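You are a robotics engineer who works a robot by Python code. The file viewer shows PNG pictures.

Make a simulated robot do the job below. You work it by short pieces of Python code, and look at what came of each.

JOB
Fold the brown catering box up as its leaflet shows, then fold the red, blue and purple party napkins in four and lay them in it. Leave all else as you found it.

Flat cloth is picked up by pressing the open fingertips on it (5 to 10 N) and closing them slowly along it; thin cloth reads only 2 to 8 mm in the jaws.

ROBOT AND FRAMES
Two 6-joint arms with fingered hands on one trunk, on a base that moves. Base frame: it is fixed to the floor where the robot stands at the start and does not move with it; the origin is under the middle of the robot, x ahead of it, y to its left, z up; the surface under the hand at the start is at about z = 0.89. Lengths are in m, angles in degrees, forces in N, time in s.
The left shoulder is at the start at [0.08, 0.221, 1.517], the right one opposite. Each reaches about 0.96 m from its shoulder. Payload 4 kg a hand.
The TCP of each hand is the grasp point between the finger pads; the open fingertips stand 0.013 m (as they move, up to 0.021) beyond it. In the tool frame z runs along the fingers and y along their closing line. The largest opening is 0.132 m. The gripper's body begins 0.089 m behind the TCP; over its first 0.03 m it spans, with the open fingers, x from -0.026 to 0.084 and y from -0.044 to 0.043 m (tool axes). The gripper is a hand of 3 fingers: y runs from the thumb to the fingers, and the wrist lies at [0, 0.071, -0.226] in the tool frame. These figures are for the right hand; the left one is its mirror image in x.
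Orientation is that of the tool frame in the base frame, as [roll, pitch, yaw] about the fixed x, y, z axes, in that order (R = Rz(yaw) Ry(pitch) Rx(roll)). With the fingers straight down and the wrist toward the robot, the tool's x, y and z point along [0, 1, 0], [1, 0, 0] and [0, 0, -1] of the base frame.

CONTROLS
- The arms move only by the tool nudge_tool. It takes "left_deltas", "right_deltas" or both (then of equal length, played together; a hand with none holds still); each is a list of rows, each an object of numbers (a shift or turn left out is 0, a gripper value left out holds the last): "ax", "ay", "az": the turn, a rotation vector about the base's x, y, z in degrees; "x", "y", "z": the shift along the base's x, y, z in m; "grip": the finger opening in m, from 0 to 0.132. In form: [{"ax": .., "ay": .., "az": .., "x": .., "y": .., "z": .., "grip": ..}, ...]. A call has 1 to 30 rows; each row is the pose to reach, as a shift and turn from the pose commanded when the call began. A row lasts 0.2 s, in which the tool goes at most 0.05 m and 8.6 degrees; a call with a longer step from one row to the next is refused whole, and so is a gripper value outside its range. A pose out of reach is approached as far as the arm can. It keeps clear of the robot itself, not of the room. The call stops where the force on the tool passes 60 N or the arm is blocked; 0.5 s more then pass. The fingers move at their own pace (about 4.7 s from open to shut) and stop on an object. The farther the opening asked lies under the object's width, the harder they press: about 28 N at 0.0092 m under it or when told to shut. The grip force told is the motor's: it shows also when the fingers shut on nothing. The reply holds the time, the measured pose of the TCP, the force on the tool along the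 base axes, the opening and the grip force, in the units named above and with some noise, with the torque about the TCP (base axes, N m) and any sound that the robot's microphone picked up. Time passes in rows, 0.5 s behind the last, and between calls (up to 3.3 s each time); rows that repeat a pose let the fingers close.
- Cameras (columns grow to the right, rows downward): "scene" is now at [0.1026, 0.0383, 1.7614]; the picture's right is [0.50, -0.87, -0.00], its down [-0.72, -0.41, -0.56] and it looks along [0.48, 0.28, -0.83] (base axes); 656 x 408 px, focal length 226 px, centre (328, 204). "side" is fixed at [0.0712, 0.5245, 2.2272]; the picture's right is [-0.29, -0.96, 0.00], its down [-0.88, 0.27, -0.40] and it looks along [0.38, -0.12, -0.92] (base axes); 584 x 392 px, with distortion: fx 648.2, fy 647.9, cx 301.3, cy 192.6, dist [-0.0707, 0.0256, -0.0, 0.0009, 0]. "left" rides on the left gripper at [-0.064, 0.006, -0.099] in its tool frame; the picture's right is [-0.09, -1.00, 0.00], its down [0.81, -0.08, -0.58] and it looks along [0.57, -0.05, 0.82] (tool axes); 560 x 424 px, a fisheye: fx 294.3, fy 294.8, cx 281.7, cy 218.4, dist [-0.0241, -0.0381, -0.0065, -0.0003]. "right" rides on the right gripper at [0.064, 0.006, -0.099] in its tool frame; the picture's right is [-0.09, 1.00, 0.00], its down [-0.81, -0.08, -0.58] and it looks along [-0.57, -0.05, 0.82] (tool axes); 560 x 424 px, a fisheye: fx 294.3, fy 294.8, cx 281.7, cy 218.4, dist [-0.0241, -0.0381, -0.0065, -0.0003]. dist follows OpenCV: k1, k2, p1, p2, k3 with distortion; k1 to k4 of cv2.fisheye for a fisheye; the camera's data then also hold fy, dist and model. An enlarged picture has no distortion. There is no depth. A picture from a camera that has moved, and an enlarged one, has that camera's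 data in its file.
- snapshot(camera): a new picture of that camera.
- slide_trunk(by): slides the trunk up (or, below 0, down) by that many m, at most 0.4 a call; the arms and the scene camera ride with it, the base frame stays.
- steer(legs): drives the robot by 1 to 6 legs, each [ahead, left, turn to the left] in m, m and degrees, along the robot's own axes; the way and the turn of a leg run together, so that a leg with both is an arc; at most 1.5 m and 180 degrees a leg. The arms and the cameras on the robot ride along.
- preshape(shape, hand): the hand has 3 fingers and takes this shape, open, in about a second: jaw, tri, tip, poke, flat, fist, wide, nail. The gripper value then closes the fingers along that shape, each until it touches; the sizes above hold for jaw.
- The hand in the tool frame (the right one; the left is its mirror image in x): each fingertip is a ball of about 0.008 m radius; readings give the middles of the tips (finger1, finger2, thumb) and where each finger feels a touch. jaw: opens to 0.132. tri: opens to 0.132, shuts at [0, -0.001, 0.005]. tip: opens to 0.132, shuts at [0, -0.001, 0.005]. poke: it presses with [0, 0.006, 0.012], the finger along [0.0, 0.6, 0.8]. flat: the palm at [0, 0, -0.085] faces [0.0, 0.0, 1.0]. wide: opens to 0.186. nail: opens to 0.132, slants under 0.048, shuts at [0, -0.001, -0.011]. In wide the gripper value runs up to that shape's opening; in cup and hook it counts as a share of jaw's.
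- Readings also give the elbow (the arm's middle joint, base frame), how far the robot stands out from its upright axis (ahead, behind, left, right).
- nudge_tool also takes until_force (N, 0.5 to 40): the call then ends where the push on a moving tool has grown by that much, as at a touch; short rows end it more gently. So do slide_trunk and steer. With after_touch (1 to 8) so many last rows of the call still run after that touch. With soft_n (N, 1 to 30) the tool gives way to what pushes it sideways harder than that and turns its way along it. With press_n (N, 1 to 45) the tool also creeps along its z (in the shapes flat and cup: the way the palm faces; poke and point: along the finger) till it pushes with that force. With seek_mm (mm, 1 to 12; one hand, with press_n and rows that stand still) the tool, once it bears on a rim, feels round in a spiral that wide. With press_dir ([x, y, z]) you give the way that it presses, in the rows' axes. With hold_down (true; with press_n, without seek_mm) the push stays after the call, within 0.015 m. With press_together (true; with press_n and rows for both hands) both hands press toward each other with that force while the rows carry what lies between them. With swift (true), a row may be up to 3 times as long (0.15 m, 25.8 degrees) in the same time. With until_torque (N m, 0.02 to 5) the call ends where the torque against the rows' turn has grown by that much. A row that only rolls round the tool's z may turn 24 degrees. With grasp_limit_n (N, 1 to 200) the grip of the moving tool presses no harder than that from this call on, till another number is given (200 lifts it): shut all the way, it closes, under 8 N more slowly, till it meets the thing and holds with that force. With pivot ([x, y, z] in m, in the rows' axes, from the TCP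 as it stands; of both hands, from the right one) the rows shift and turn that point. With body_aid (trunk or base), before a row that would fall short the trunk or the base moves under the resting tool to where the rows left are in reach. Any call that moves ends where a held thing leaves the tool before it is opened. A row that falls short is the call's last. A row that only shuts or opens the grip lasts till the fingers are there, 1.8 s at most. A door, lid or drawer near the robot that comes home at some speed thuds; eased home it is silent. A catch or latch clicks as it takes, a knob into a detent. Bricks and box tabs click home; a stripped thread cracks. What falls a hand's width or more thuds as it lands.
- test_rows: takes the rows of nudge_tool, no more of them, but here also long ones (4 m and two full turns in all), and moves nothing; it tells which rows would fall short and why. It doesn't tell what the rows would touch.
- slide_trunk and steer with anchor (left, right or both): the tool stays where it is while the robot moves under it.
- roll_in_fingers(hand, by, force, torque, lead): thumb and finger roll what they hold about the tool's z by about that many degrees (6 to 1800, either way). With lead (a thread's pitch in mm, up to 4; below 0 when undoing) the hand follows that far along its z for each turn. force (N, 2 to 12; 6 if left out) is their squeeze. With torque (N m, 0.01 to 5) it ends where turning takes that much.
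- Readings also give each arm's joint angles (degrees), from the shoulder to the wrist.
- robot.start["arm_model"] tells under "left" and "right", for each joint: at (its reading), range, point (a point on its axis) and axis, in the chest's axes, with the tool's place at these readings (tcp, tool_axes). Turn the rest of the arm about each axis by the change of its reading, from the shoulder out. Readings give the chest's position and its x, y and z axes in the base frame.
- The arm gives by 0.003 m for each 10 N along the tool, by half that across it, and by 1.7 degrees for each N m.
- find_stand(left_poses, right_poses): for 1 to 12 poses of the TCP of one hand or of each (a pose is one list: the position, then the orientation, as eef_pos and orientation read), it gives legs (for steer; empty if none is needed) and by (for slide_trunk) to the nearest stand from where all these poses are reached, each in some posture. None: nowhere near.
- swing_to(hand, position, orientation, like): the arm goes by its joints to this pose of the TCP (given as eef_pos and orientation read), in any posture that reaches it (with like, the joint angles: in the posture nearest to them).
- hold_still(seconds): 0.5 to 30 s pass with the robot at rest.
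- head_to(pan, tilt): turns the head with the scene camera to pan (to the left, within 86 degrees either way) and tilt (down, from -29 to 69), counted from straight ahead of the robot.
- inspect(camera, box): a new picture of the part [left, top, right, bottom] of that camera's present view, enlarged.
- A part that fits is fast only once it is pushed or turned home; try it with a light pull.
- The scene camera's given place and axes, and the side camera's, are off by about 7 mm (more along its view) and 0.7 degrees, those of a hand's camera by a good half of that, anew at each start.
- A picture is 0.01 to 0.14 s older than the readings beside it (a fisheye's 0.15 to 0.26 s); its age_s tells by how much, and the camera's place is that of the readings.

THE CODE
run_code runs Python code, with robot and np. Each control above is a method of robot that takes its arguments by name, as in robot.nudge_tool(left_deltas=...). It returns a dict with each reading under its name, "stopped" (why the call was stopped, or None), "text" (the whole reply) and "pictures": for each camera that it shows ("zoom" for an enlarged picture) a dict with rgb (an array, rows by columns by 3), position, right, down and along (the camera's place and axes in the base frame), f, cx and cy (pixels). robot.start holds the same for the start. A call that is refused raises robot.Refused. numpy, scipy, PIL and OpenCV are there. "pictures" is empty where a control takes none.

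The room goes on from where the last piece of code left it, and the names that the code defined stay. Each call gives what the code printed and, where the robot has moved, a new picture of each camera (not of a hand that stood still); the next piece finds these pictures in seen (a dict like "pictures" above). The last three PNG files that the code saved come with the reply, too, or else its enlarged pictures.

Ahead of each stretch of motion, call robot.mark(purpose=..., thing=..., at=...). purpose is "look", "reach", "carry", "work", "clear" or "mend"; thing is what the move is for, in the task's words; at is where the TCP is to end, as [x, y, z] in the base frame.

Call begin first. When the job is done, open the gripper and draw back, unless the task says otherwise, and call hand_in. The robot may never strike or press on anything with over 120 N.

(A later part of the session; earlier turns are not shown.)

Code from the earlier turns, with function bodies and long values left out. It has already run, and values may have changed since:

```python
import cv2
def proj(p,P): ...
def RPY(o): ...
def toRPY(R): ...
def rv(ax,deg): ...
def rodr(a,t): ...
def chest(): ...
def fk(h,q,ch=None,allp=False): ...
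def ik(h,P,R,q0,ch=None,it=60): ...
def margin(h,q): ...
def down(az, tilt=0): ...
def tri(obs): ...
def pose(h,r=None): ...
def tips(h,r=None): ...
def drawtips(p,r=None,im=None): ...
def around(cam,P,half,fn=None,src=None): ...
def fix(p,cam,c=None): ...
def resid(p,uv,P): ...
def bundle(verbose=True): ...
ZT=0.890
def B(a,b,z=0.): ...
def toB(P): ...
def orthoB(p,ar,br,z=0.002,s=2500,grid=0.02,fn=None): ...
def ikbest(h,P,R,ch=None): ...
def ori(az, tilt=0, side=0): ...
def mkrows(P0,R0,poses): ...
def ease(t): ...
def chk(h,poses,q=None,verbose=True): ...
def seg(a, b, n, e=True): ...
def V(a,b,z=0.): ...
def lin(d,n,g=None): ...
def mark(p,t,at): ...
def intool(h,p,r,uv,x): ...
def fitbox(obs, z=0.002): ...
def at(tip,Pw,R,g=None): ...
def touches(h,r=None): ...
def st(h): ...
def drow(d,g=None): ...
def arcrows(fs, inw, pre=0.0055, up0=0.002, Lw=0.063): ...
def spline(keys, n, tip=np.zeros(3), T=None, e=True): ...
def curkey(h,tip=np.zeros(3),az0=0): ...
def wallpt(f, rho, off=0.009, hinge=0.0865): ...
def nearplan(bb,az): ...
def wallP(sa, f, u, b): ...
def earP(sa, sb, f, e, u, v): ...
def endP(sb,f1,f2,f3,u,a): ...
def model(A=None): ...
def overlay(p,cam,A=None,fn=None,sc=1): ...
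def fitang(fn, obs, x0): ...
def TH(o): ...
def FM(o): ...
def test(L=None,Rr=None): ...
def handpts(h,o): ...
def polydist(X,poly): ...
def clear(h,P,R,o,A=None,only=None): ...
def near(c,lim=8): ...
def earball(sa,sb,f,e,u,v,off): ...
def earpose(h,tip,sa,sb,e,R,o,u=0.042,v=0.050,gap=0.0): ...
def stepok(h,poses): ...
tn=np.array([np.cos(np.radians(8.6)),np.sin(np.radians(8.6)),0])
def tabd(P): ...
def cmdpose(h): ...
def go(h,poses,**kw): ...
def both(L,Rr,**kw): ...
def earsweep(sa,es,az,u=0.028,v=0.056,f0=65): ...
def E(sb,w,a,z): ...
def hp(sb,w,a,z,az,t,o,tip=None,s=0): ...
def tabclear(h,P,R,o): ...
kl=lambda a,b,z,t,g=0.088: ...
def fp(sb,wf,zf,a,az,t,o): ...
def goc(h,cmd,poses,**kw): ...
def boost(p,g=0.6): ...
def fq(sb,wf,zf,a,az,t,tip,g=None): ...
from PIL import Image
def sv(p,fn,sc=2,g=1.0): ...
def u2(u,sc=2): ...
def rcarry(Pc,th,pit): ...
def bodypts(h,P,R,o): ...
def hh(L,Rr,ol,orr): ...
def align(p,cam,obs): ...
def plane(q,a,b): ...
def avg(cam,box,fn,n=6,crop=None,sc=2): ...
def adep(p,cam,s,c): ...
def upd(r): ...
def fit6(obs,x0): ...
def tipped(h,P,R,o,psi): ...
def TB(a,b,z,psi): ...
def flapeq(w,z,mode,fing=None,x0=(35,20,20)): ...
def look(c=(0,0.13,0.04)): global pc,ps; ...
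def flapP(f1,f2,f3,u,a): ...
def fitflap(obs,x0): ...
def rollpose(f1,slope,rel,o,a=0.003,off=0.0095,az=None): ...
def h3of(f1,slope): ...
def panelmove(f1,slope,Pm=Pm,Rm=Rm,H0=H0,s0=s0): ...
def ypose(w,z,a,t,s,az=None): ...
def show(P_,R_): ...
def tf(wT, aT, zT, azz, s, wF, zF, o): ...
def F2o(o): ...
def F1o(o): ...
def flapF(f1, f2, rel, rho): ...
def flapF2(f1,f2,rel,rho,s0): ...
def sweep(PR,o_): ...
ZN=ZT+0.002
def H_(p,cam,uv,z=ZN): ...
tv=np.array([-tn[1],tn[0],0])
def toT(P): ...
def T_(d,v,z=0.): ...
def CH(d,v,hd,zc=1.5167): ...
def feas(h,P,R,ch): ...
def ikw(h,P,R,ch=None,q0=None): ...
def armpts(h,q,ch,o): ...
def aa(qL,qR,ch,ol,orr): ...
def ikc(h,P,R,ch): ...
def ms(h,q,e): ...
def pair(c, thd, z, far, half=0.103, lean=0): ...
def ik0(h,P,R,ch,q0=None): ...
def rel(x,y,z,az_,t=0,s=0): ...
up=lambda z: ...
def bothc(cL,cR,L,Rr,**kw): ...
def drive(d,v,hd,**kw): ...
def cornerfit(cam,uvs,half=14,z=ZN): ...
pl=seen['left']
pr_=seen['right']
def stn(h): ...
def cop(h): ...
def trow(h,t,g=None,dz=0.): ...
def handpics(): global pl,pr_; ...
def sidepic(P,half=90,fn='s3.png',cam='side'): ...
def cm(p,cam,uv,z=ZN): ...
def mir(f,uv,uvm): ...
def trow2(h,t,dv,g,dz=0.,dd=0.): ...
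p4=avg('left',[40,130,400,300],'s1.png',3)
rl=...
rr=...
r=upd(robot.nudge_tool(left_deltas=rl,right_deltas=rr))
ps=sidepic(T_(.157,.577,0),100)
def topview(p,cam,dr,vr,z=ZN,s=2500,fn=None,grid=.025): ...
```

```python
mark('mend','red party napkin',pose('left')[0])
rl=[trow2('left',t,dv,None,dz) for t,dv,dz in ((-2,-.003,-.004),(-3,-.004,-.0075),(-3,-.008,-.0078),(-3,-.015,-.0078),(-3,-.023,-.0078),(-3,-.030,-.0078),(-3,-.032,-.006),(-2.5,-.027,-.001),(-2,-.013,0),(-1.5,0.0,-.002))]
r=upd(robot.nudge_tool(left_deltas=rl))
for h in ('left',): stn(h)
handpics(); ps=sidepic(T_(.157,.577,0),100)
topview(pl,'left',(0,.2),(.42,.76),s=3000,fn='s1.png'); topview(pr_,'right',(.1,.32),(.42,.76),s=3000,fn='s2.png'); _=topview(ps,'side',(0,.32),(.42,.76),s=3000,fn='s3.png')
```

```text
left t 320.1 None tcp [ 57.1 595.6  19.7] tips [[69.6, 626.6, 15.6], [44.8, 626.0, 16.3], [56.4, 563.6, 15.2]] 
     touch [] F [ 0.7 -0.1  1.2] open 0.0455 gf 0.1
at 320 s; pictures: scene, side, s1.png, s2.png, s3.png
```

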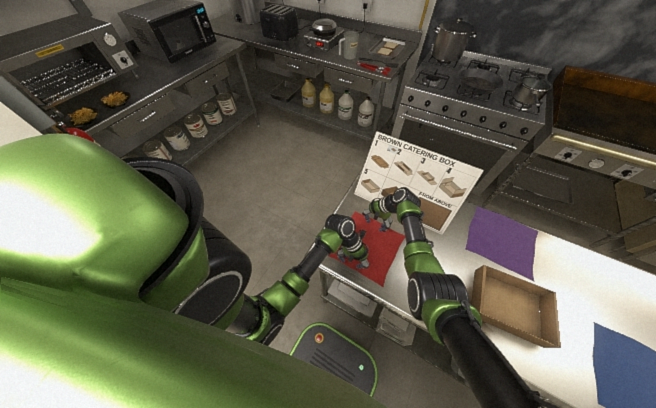

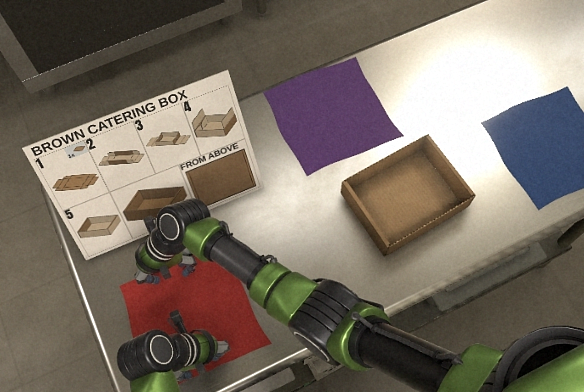

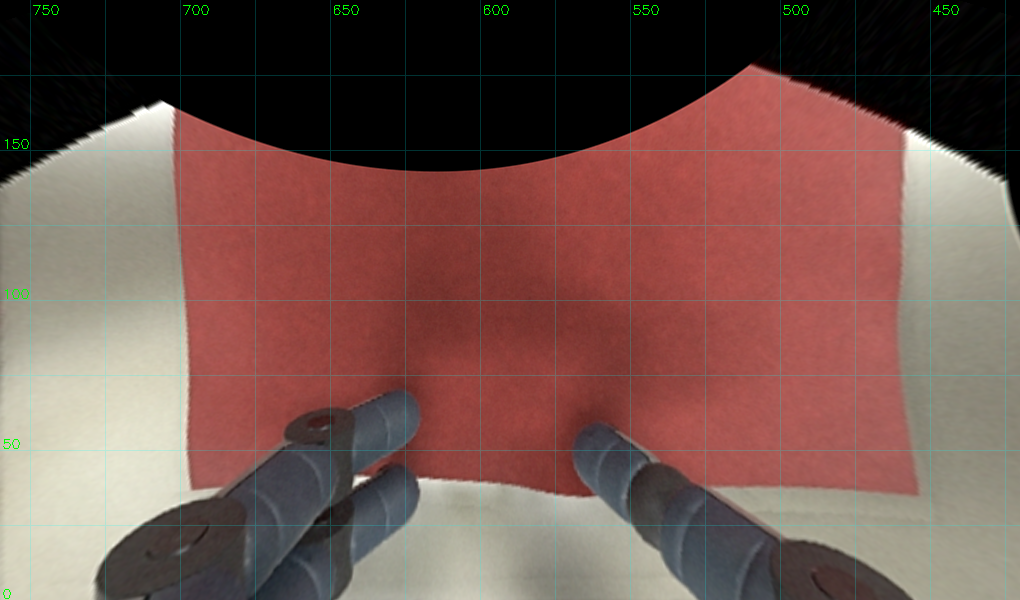

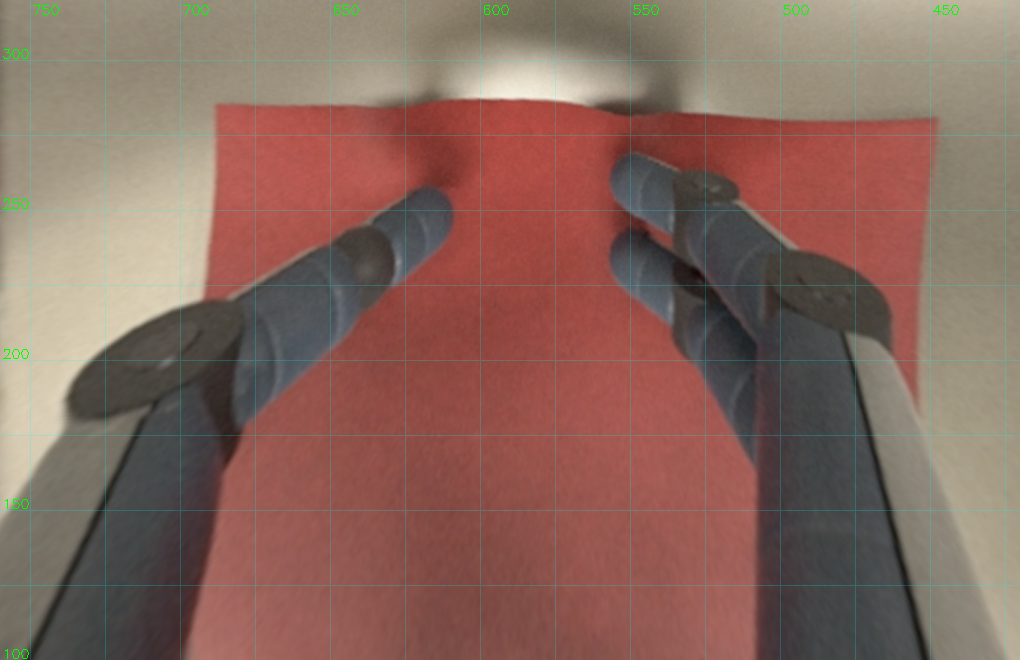

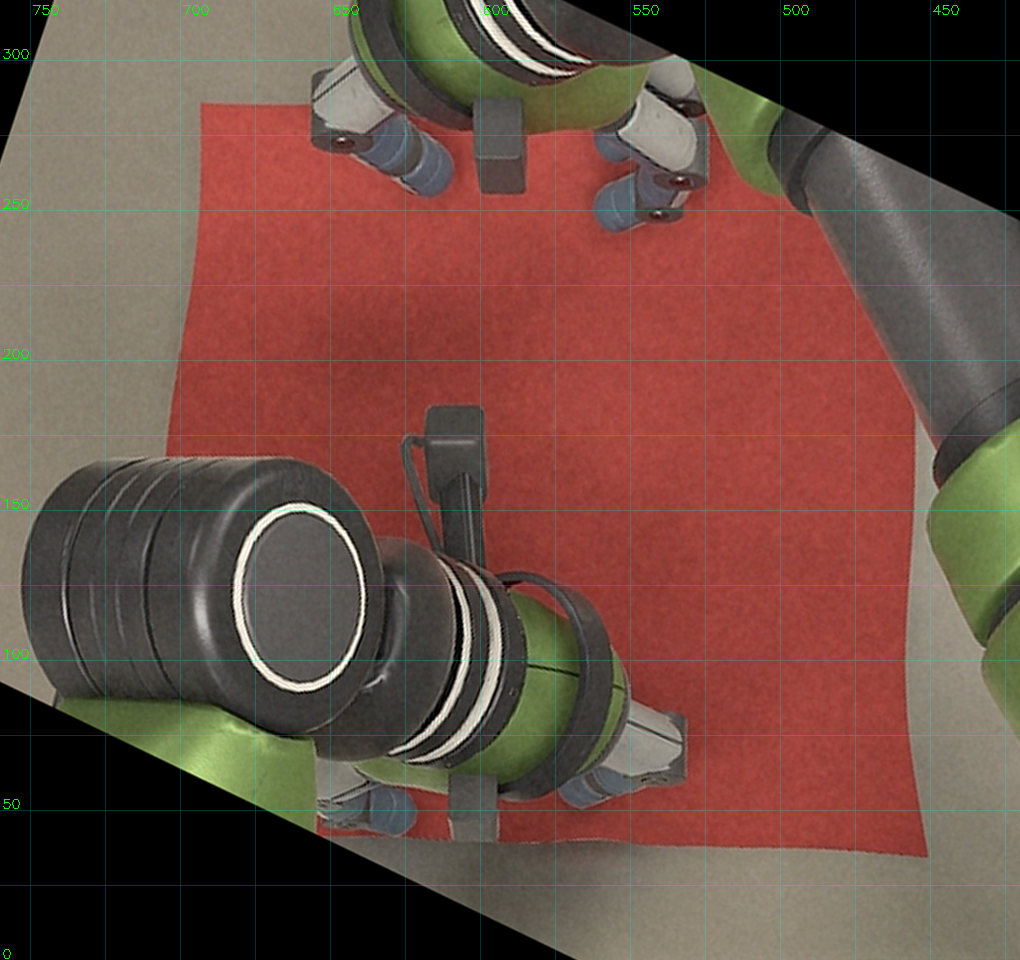

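```python
print(curkey('left',az0=100)[2],curkey('right',az0=-80)[2])
tl=-1.7-curkey('left',az0=100)[2]; tr_=1.5-curkey('right',az0=-80)[2]
mark('work','red party napkin',T_(.057,.594,.014))
rl=[trow2('left',tl*f,-.0015*f,None,dz) for f,dz in ((.7,-.003),(1,-.0055),(1,-.0064))]
rr=[trow2('right',tr_*f,.002*f,None,dz) for f,dz in ((.7,-.005),(1,-.008),(1,-.009))]
for i,g_ in enumerate((.041,.036,.031,.026,.021)):
    rl.append(trow2('left',tl,-.0015-.0002*(i+1),g_,-.0064)); rr.append(trow2('right',tr_,.002-.0002*(i+1),g_,-.009))
r=upd(robot.nudge_tool(left_deltas=rl,right_deltas=rr))
for h in ('left','right'): stn(h); cop(h)
handpics()
```

```text
-2.499996189864935 0.2999995430698244
  left t 324.2 None tcp [ 56.3 592.6  13.6] tips [[68.0, 605.2, 9.5], [44.3, 606.9, 10.0], [56.1, 580.8, 10.8]] 
     touch [] F [ 0.2 -0.   0.6] open 0.0148 gf 2.3
     left F tool [ 0.9 -0.2  0.7] M [-0.    -0.14  -0.035] cop y -4.2 tips [[-0.0115, 0.0125, 0.0045], [0.0122, 0.014, 0.004], [0.0001, -0.0119, 0.0024]]
  right t 324.2 None tcp [257.1 584.7  14.2] tips [[268.9, 569.0, 9.9], [245.2, 569.3, 8.6], [257.1, 603.1, 11.0]] 
     touch [] F [0.6 0.6 2.9] open 0.0197 gf 0.0
     right F tool [ 0.2 -1.  -3.1] M [-0.102  0.006  0.02 ] cop y 37.1 tips [[0.012, 0.0157, 0.0039], [-0.0117, 0.0157, 0.0052], [-0.0002, -0.0183, 0.0037]]
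at 324 s; pictures: scene, right, left, side, s1.png, s2.png
```

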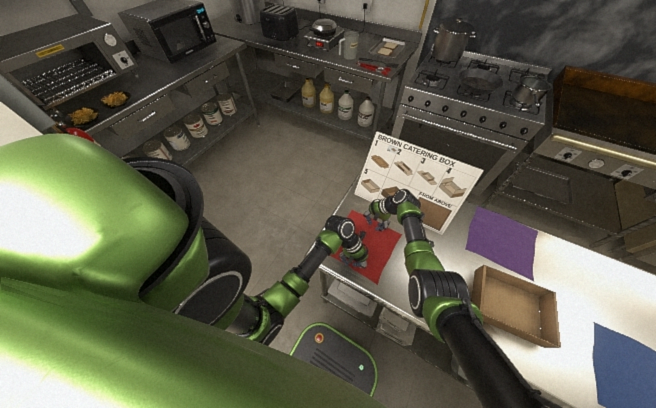

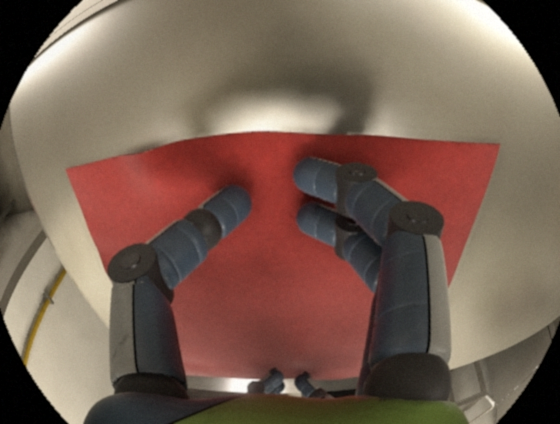

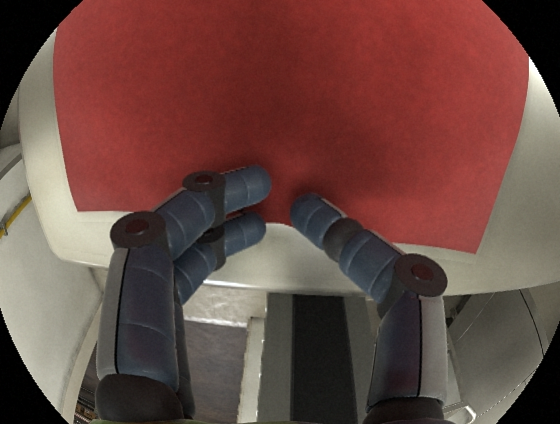

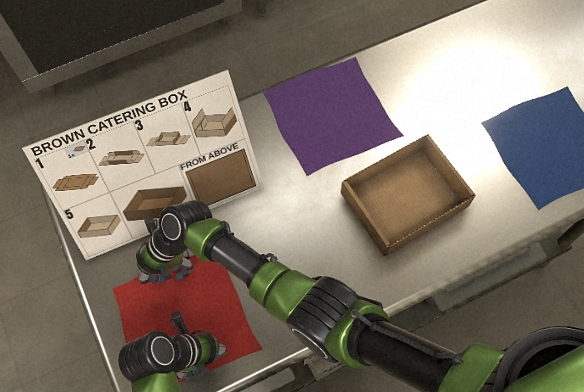

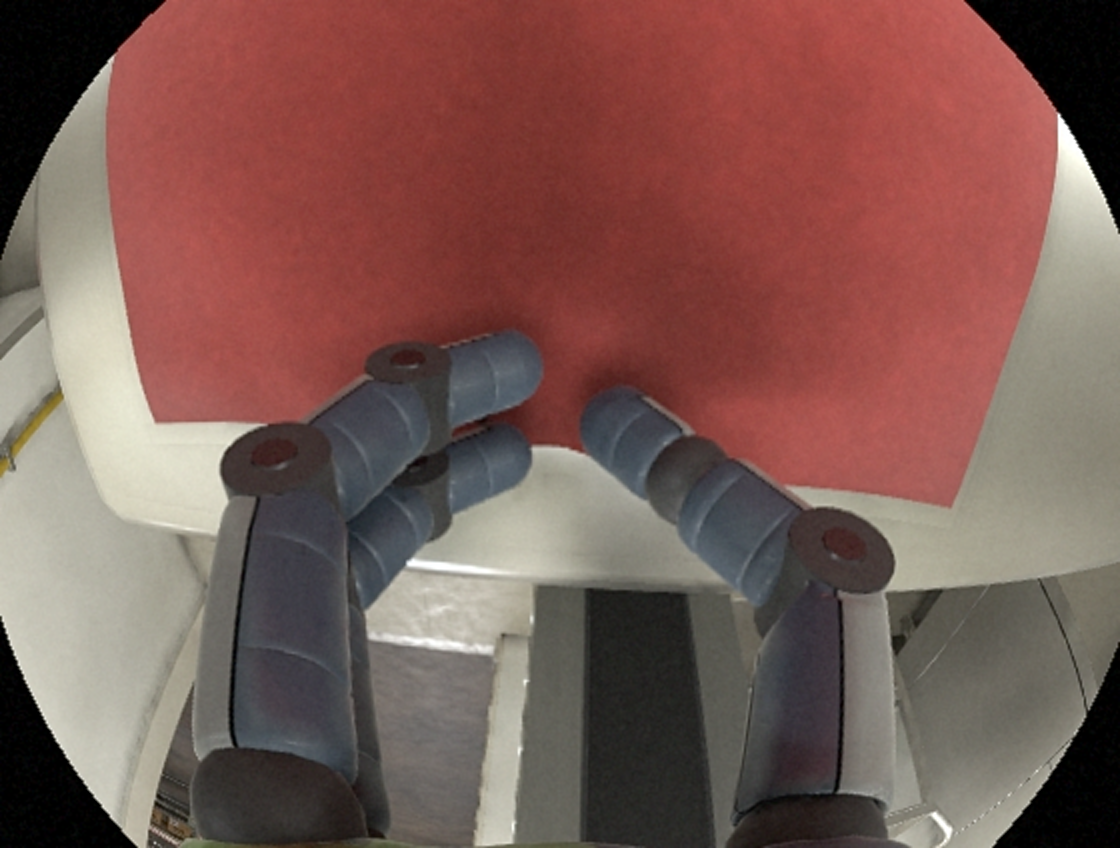

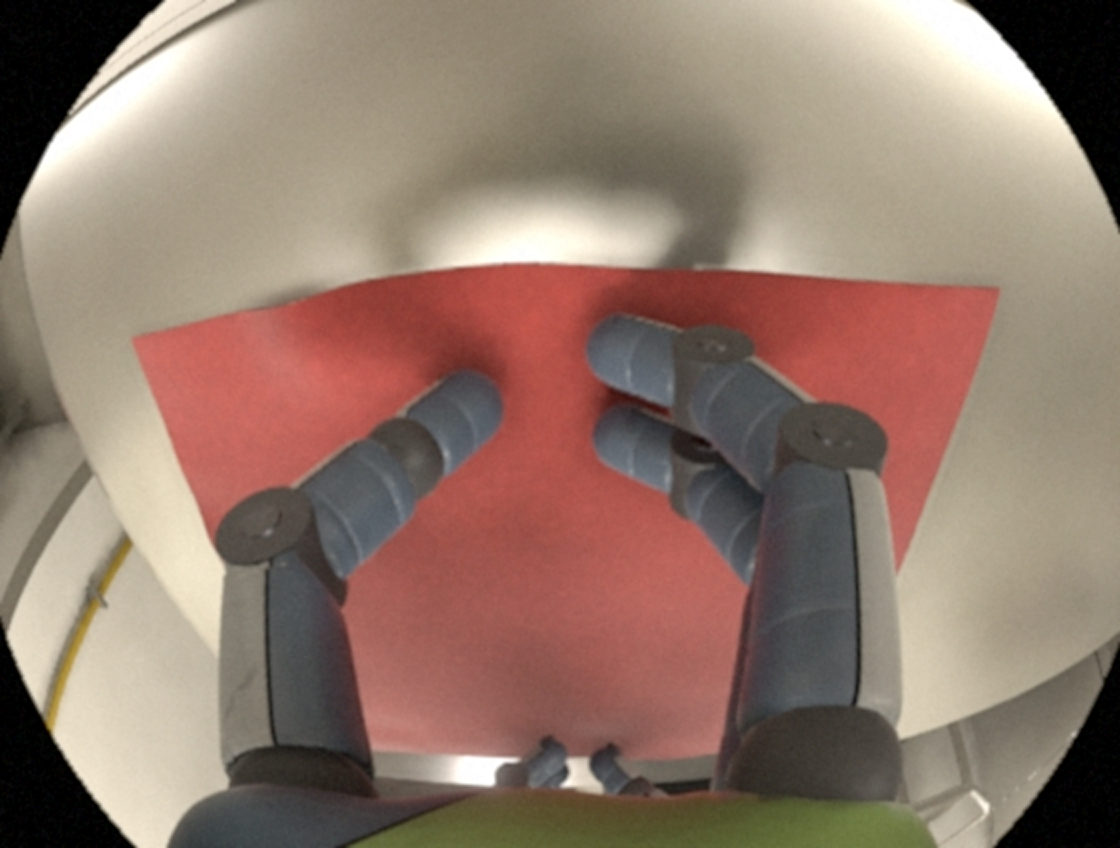

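```python
print('NL',cm(pl,'left',(156,422)),'NR',cm(pl,'left',(951,508)),'FL',cm(pr_,'right',(133,338)),'FR',cm(pr_,'right',(1000,289)))
ps=sidepic(T_(.157,.577,0),100)
topview(pl,'left',(0,.2),(.42,.76),s=3000,fn='s1.png'); topview(pr_,'right',(.1,.32),(.42,.76),s=3000,fn='s2.png'); _=topview(ps,'side',(0,.32),(.42,.76),s=3000,fn='s3.png')
print(curkey('left',az0=100)[1:4],curkey('right',az0=-80)[1:4])
```

```text
NL [ 38.7 711.3] NR [ 31.3 471.6] FL [285.4 703.1] FR [279.  462.7]
(np.float64(98.0033173399725), np.float64(-1.899997105074034), np.float64(-0.10005500853689968)) (np.float64(-82.0), np.float64(1.5000000000000155), np.float64(-1.898263549268788e-18))
at 324 s; pictures: s1.png, s2.png, s3.png
```

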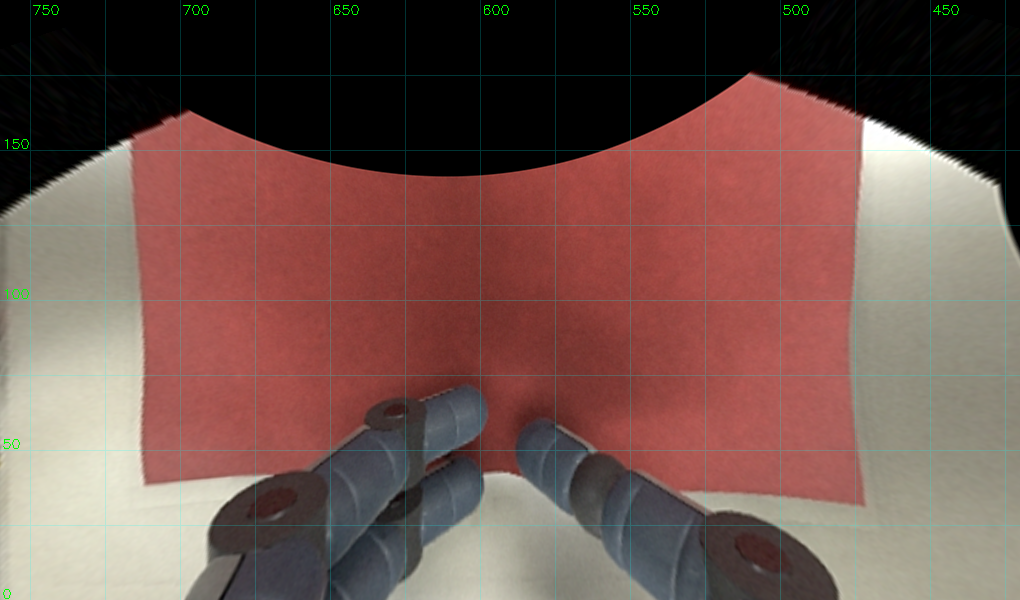

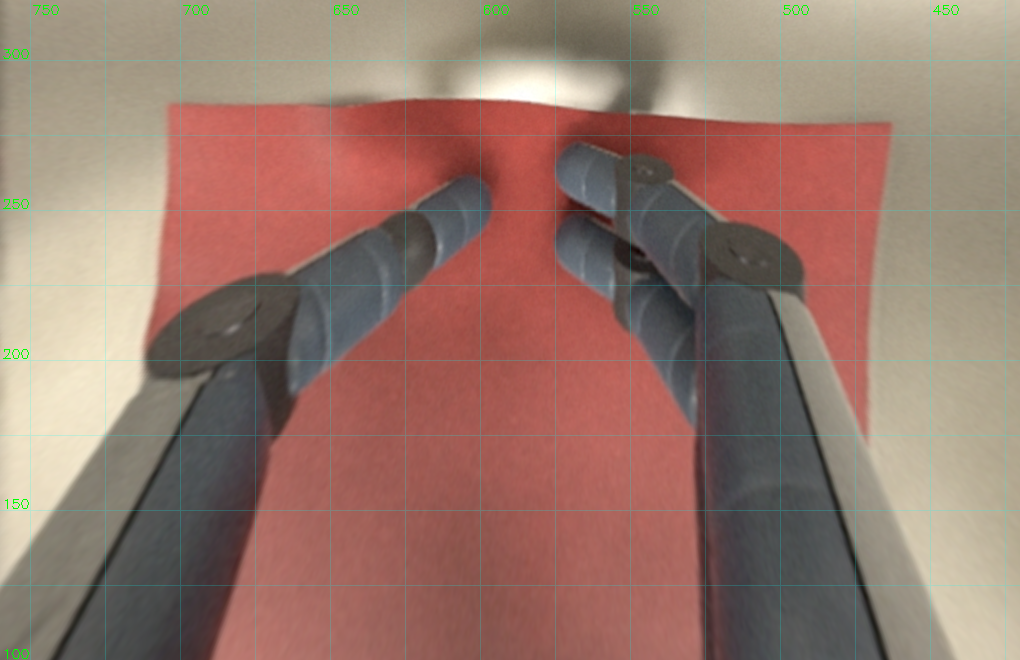

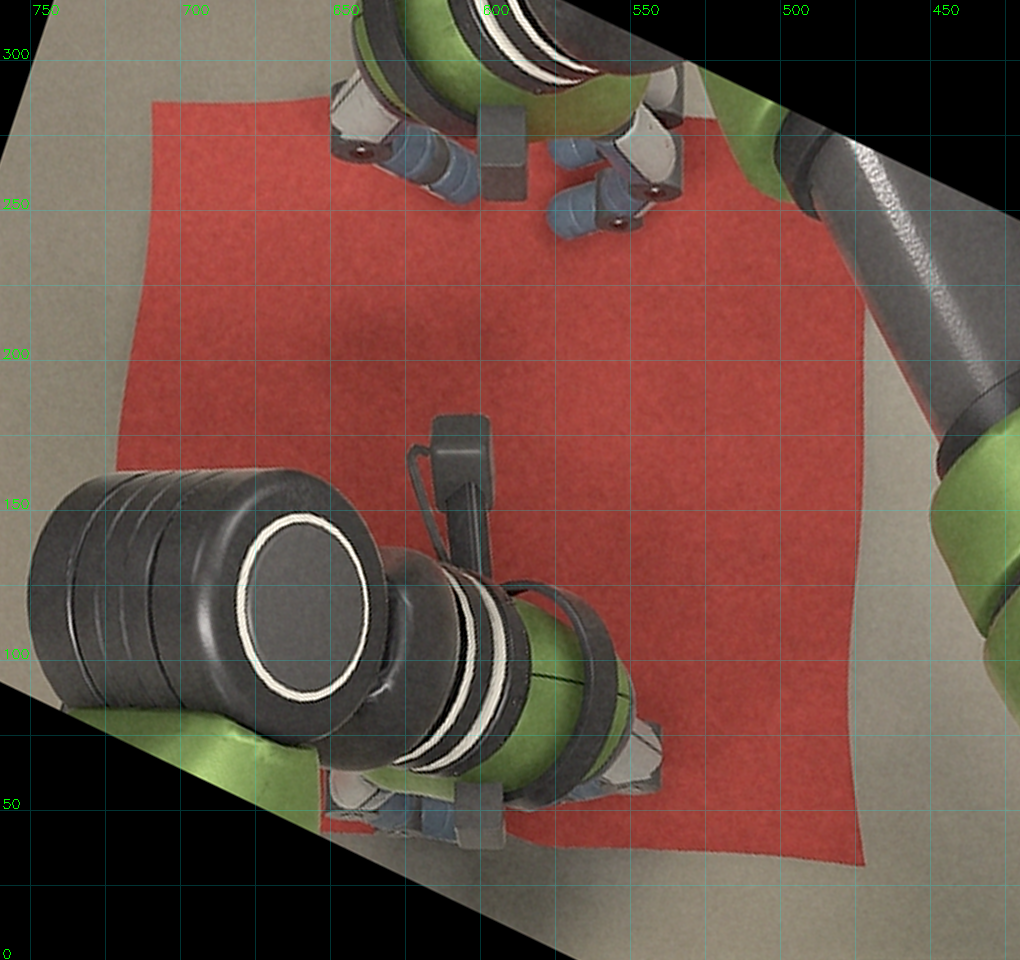

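```python
mark('work','red party napkin',T_(.057,.593,.013))
tl=-0.1-curkey('left',az0=100)[2]; tr_=-0.15-curkey('right',az0=-80)[2]
rl=[trow2('left',tl*f,.0005,g_,dz,dd=.002) for f,g_,dz in ((.5,None,.003),(1,.024,.004),(1,.024,.004))]
rr=[trow2('right',tr_*f,.0003,g_,dz) for f,g_,dz in ((.5,None,.003),(1,.024,.004),(1,.024,.004))]
r=upd(robot.nudge_tool(left_deltas=rl,right_deltas=rr))
for h in ('left','right'): stn(h)
BASE={h:(np.array(r[h+'_ft_force']),np.array(r[h+'_moment'])) for h in ('left','right')}
print(curkey('left',az0=100)[1:4],curkey('right',az0=-80)[1:4])
r=upd(robot.nudge_tool(left_deltas=[dict(z=0.)]*6,right_deltas=[dict(z=0.)]*6,press_n=9))
for h in ('left','right'): stn(h); cop(h)
print(curkey('left',az0=100)[1:4],curkey('right',az0=-80)[1:4])
```

```text
left t 325.5 None tcp [ 59.3 593.2  17.6] tips [[71.7, 613.1, 12.6], [48.0, 613.8, 12.6], [58.7, 572.5, 13.6]] 
     touch [] F [ 1.  -0.1  0.9] open 0.0235 gf 0.1
  right t 325.5 None tcp [257.2 584.2  16.7] tips [[268.8, 561.9, 11.0], [245.4, 563.8, 11.8], [256.9, 605.1, 12.5]] 
     touch [] F [-0.  -0.1 -0.6] open 0.0246 gf 0.0
(np.float64(97.99965093290905), np.float64(-0.19999969538141488), np.float64(0.10000060923669543)) (np.float64(-82.00069813311853), np.float64(-0.19999878152660375), np.float64(0.20000121846596733))
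  left t 327.4 None tcp [ 59.4 593.2  14.5] tips [[71.9, 613.1, 9.6], [47.6, 612.6, 9.4], [58.8, 572.5, 10.6]] 
     touch [] F [1.1 0.3 9.8] open 0.0244 gf 0.1
     left F tool [-0.1  0.5 -8.9] M [0.006 0.102 0.   ] cop y -1.4 tips [[-0.0122, 0.02, 0.005], [0.0121, 0.0193, 0.0051], [0.0004, -0.0207, 0.0039]]
  right t 327.4 None tcp [258.1 584.8  14.6] tips [[269.7, 565.5, 9.7], [246.1, 565.9, 9.4], [257.8, 605.7, 10.5]] 
     touch [] F [-0.7 -0.5  8.6] open 0.0223 gf 0.0
     right F tool [-0.6  0.4 -9.2] M [ 0.023 -0.017 -0.03 ] cop y -3.0 tips [[0.0118, 0.0192, 0.0049], [-0.0119, 0.019, 0.0051], [-0.0006, -0.0209, 0.0041]]
(np.float64(98.0001745330138), np.float64(-0.0999998476911749), np.float64(-0.1000001523085939)) (np.float64(-81.99947640308523), np.float64(0.0999986292233516), np.float64(0.30000045691835836))
at 327 s; pictures: scene, left, side
```

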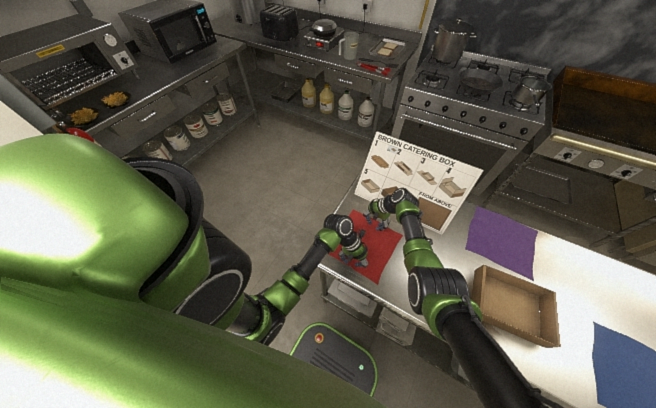

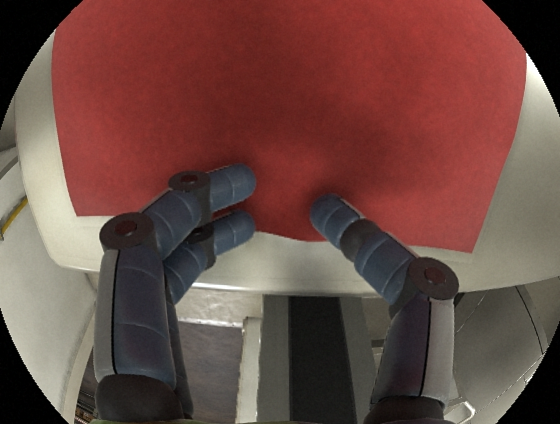

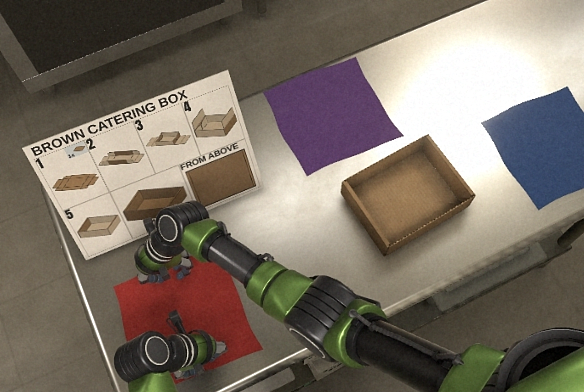

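```python
r=upd(robot.nudge_tool(left_deltas=[dict(z=0.,grip=.013)],right_deltas=[dict(z=0.,grip=.013)]))
for h in ('left','right'): stn(h); cop(h)
handpics()
```

```text
left t 328.6 None tcp [ 58.9 593.6  12. ] tips [[70.9, 599.9, 8.9], [47.3, 599.8, 9.1], [58.8, 588.3, 12.4]] 
     touch [] F [1.3 0.1 4.2] open 0.007 gf 4.3
     left F tool [-0.3  0.3 -3.3] M [-0.04  -0.006 -0.01 ] cop y 11.0 tips [[-0.0119, 0.0064, 0.0031], [0.0117, 0.0061, 0.0029], [0.0, -0.0053, -0.0004]]
  right t 328.6 None tcp [257.3 584.2  11.7] tips [[269.7, 577.3, 8.3], [244.7, 577.1, 9.3], [257.2, 590.7, 10.8]] 
     touch [] F [0.2 0.3 3.9] open 0.009 gf 2.9
     right F tool [ 0.3 -0.4 -4.5] M [-0.04  -0.076 -0.02 ] cop y 9.9 tips [[0.0124, 0.0068, 0.0035], [-0.0126, 0.0072, 0.0024], [-0.0002, -0.0065, 0.0009]]
at 329 s; pictures: scene, right, left, side, s1.png, s2.png
```

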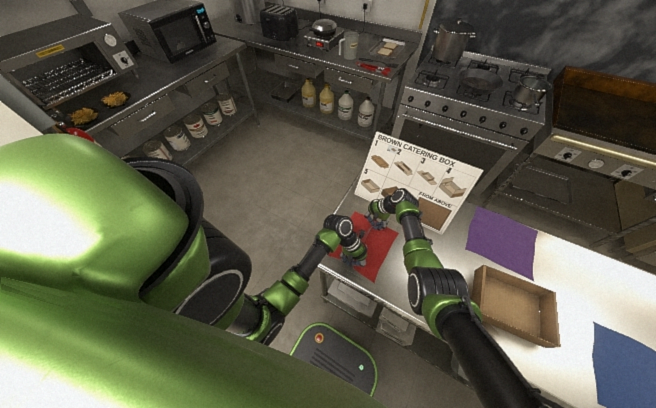

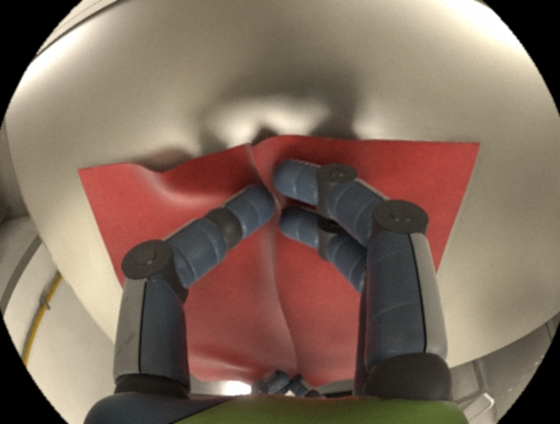

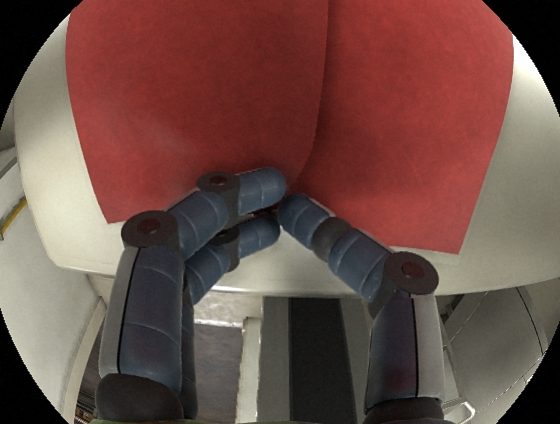

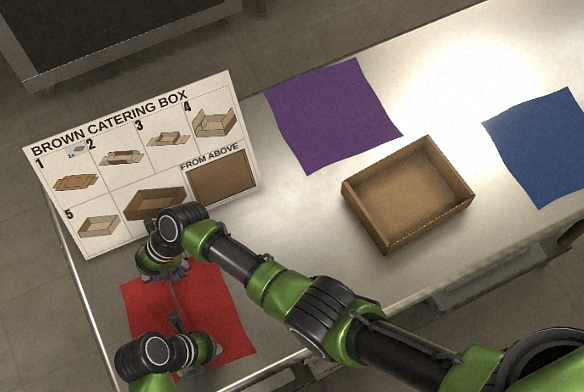

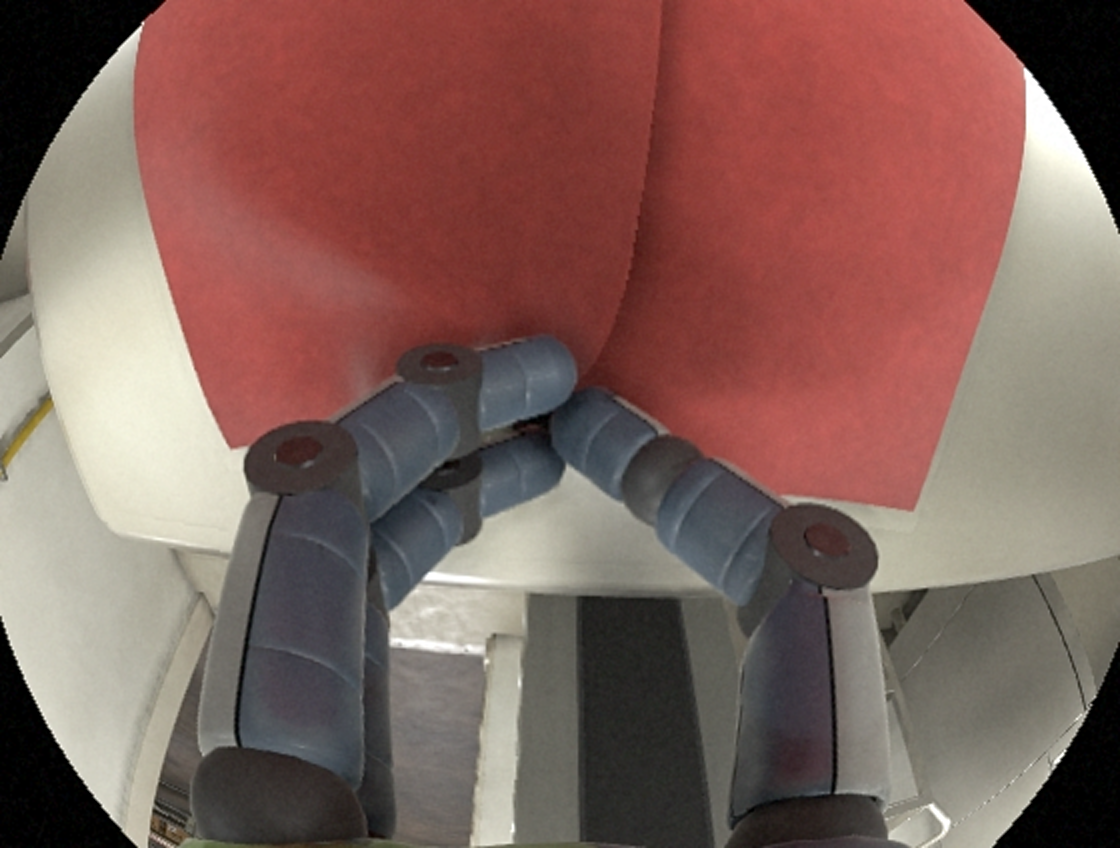

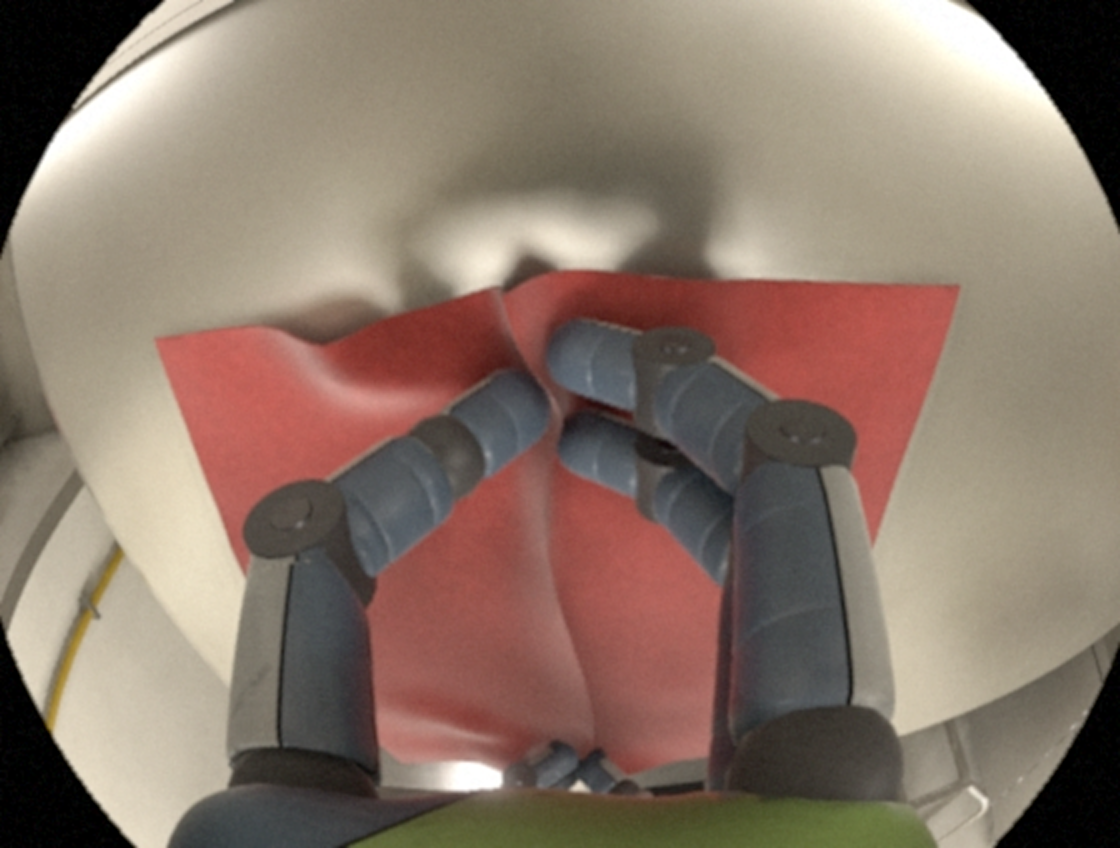

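```python
print('NL',cm(pl,'left',(231,449)),'NR',cm(pl,'left',(916,511)),'FL',cm(pr_,'right',(156,340)),'FR',cm(pr_,'right',(961,286)))
p4=avg('left',[220,140,360,270],'s1.png',3); p5=avg('right',[210,115,350,255],'s2.png',3)
pc=sidepic(T_(.05,.593,0.01),14,cam='scene')
```

```text
NL [ 37.8 681. ] NR [ 30.6 484.6] FL [284.8 688.3] FR [278.8 476. ]
at 329 s; pictures: s1.png, s2.png, s3.png
```

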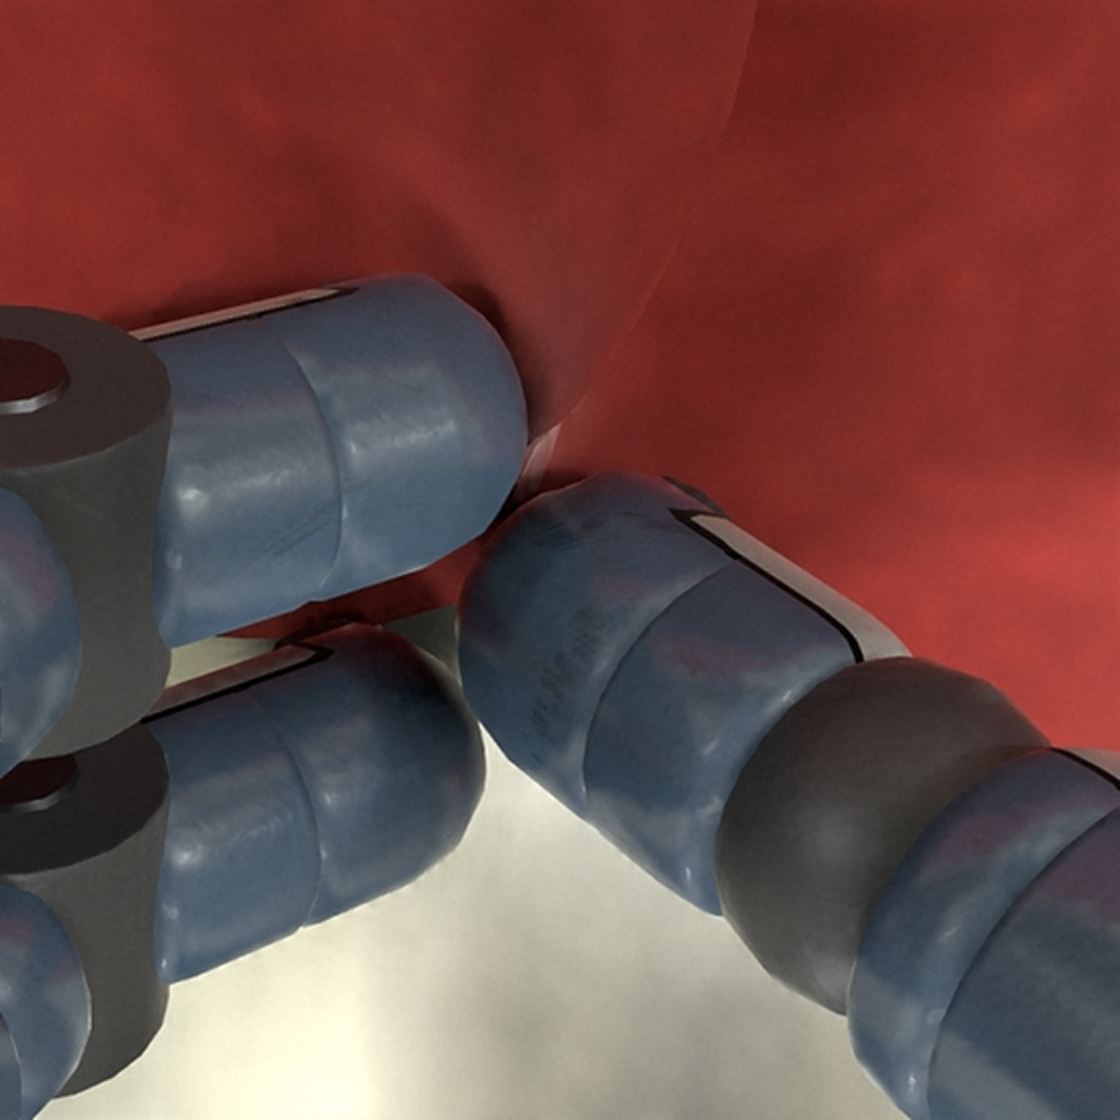

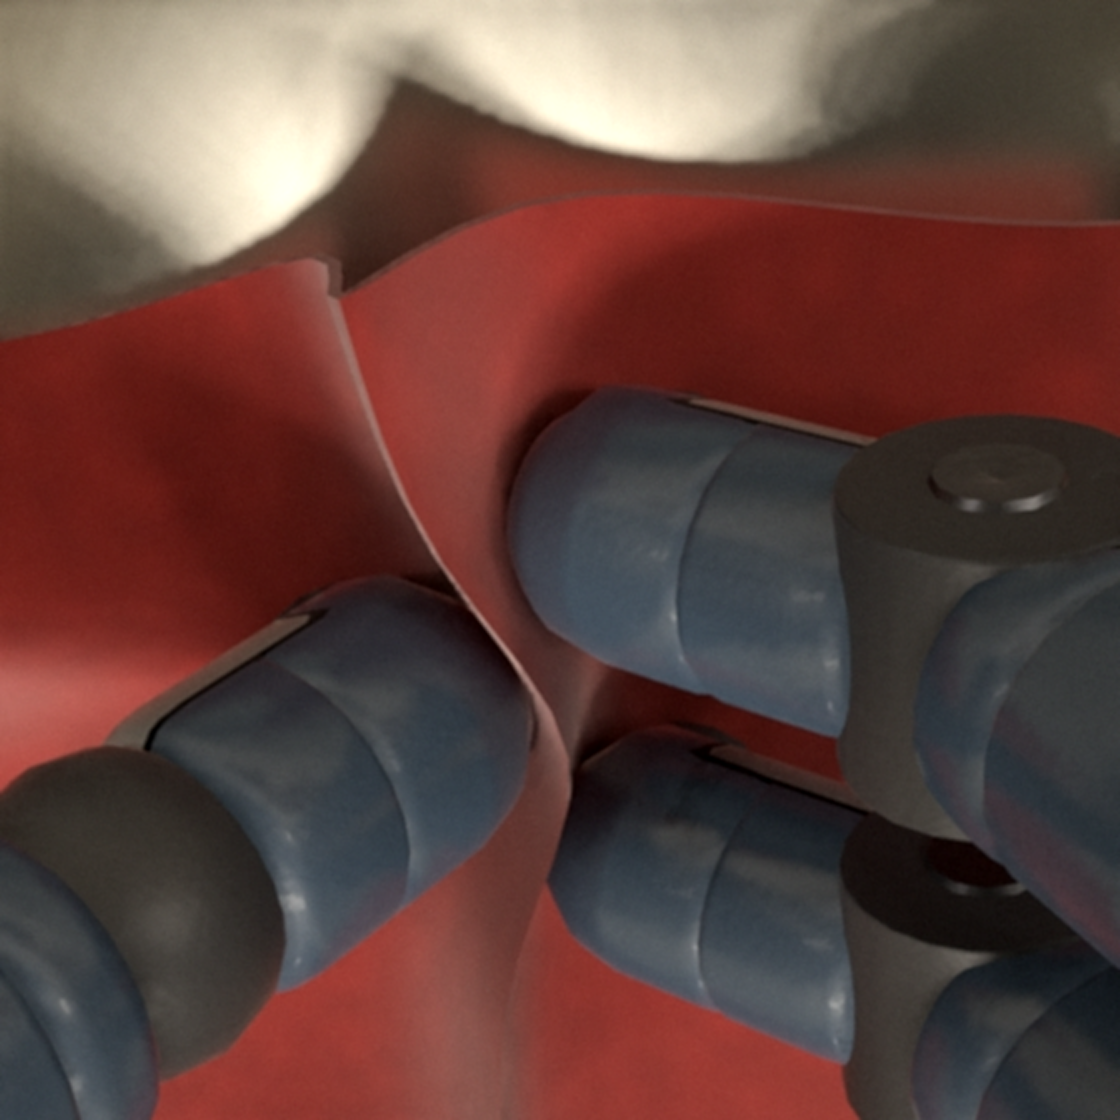

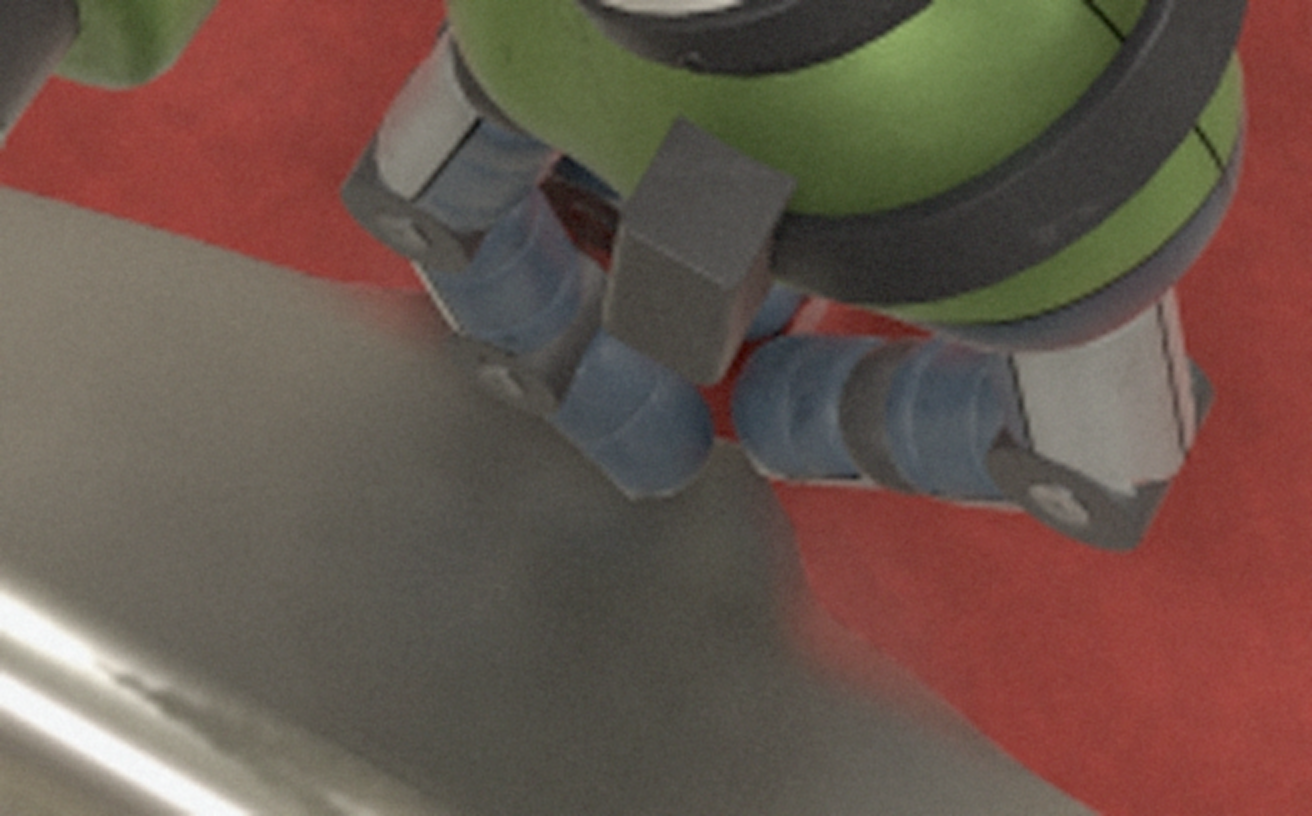

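```python
mark('work','red party napkin',T_(.059,.593,.035))
rows=[dict(z=0.,grip=0.),dict(z=.002,grip=0.),dict(z=.008,grip=0.),dict(z=.016,grip=0.),dict(z=.024,grip=0.)]
r=upd(robot.nudge_tool(left_deltas=rows,right_deltas=rows,grasp_limit_n=15))
for h in ('left','right'): stn(h); print(r[h+'_fingertips'])
handpics(); pc=sidepic(T_(.10,.593,0.01),35,cam='scene')
```

```text
EXTRA stopped in row 5 (left hand) the held thing left the tool; the commanded pose is now the measured one
  left t 330.9 stopped in row 5 (left hand): the held thing left the tool; the commanded pose is now the measured one tcp [ 58.3 593.2  34.8] tips [[70.9, 595.9, 31.3], [46.0, 596.3, 31.6], [58.4, 590.7, 34.4]] 
     touch [] F [0.7 0.4 0.3] open 0.0009 gf 15.8
[[-0.0125, 0.0029, 0.0035], [0.0124, 0.003, 0.0032], [-0.0001, -0.0025, 0.0004]]
  right t 330.9 stopped in row 5 (left hand): the held thing left the tool; the commanded pose is now the measured one tcp [256.7 583.8  33.2] tips [[268.2, 577.8, 30.6], [245.1, 578.6, 29.7], [256.4, 590.3, 32.9]] 
     touch [] F [ 0.3 -0.2 -0.8] open 0.0052 gf 14.8
[[0.0116, 0.0059, 0.0027], [-0.0115, 0.0053, 0.0035], [-0.0003, -0.0065, 0.0003]]
at 331 s; pictures: scene, right, left, side, s1.png, s2.png, s3.png
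```

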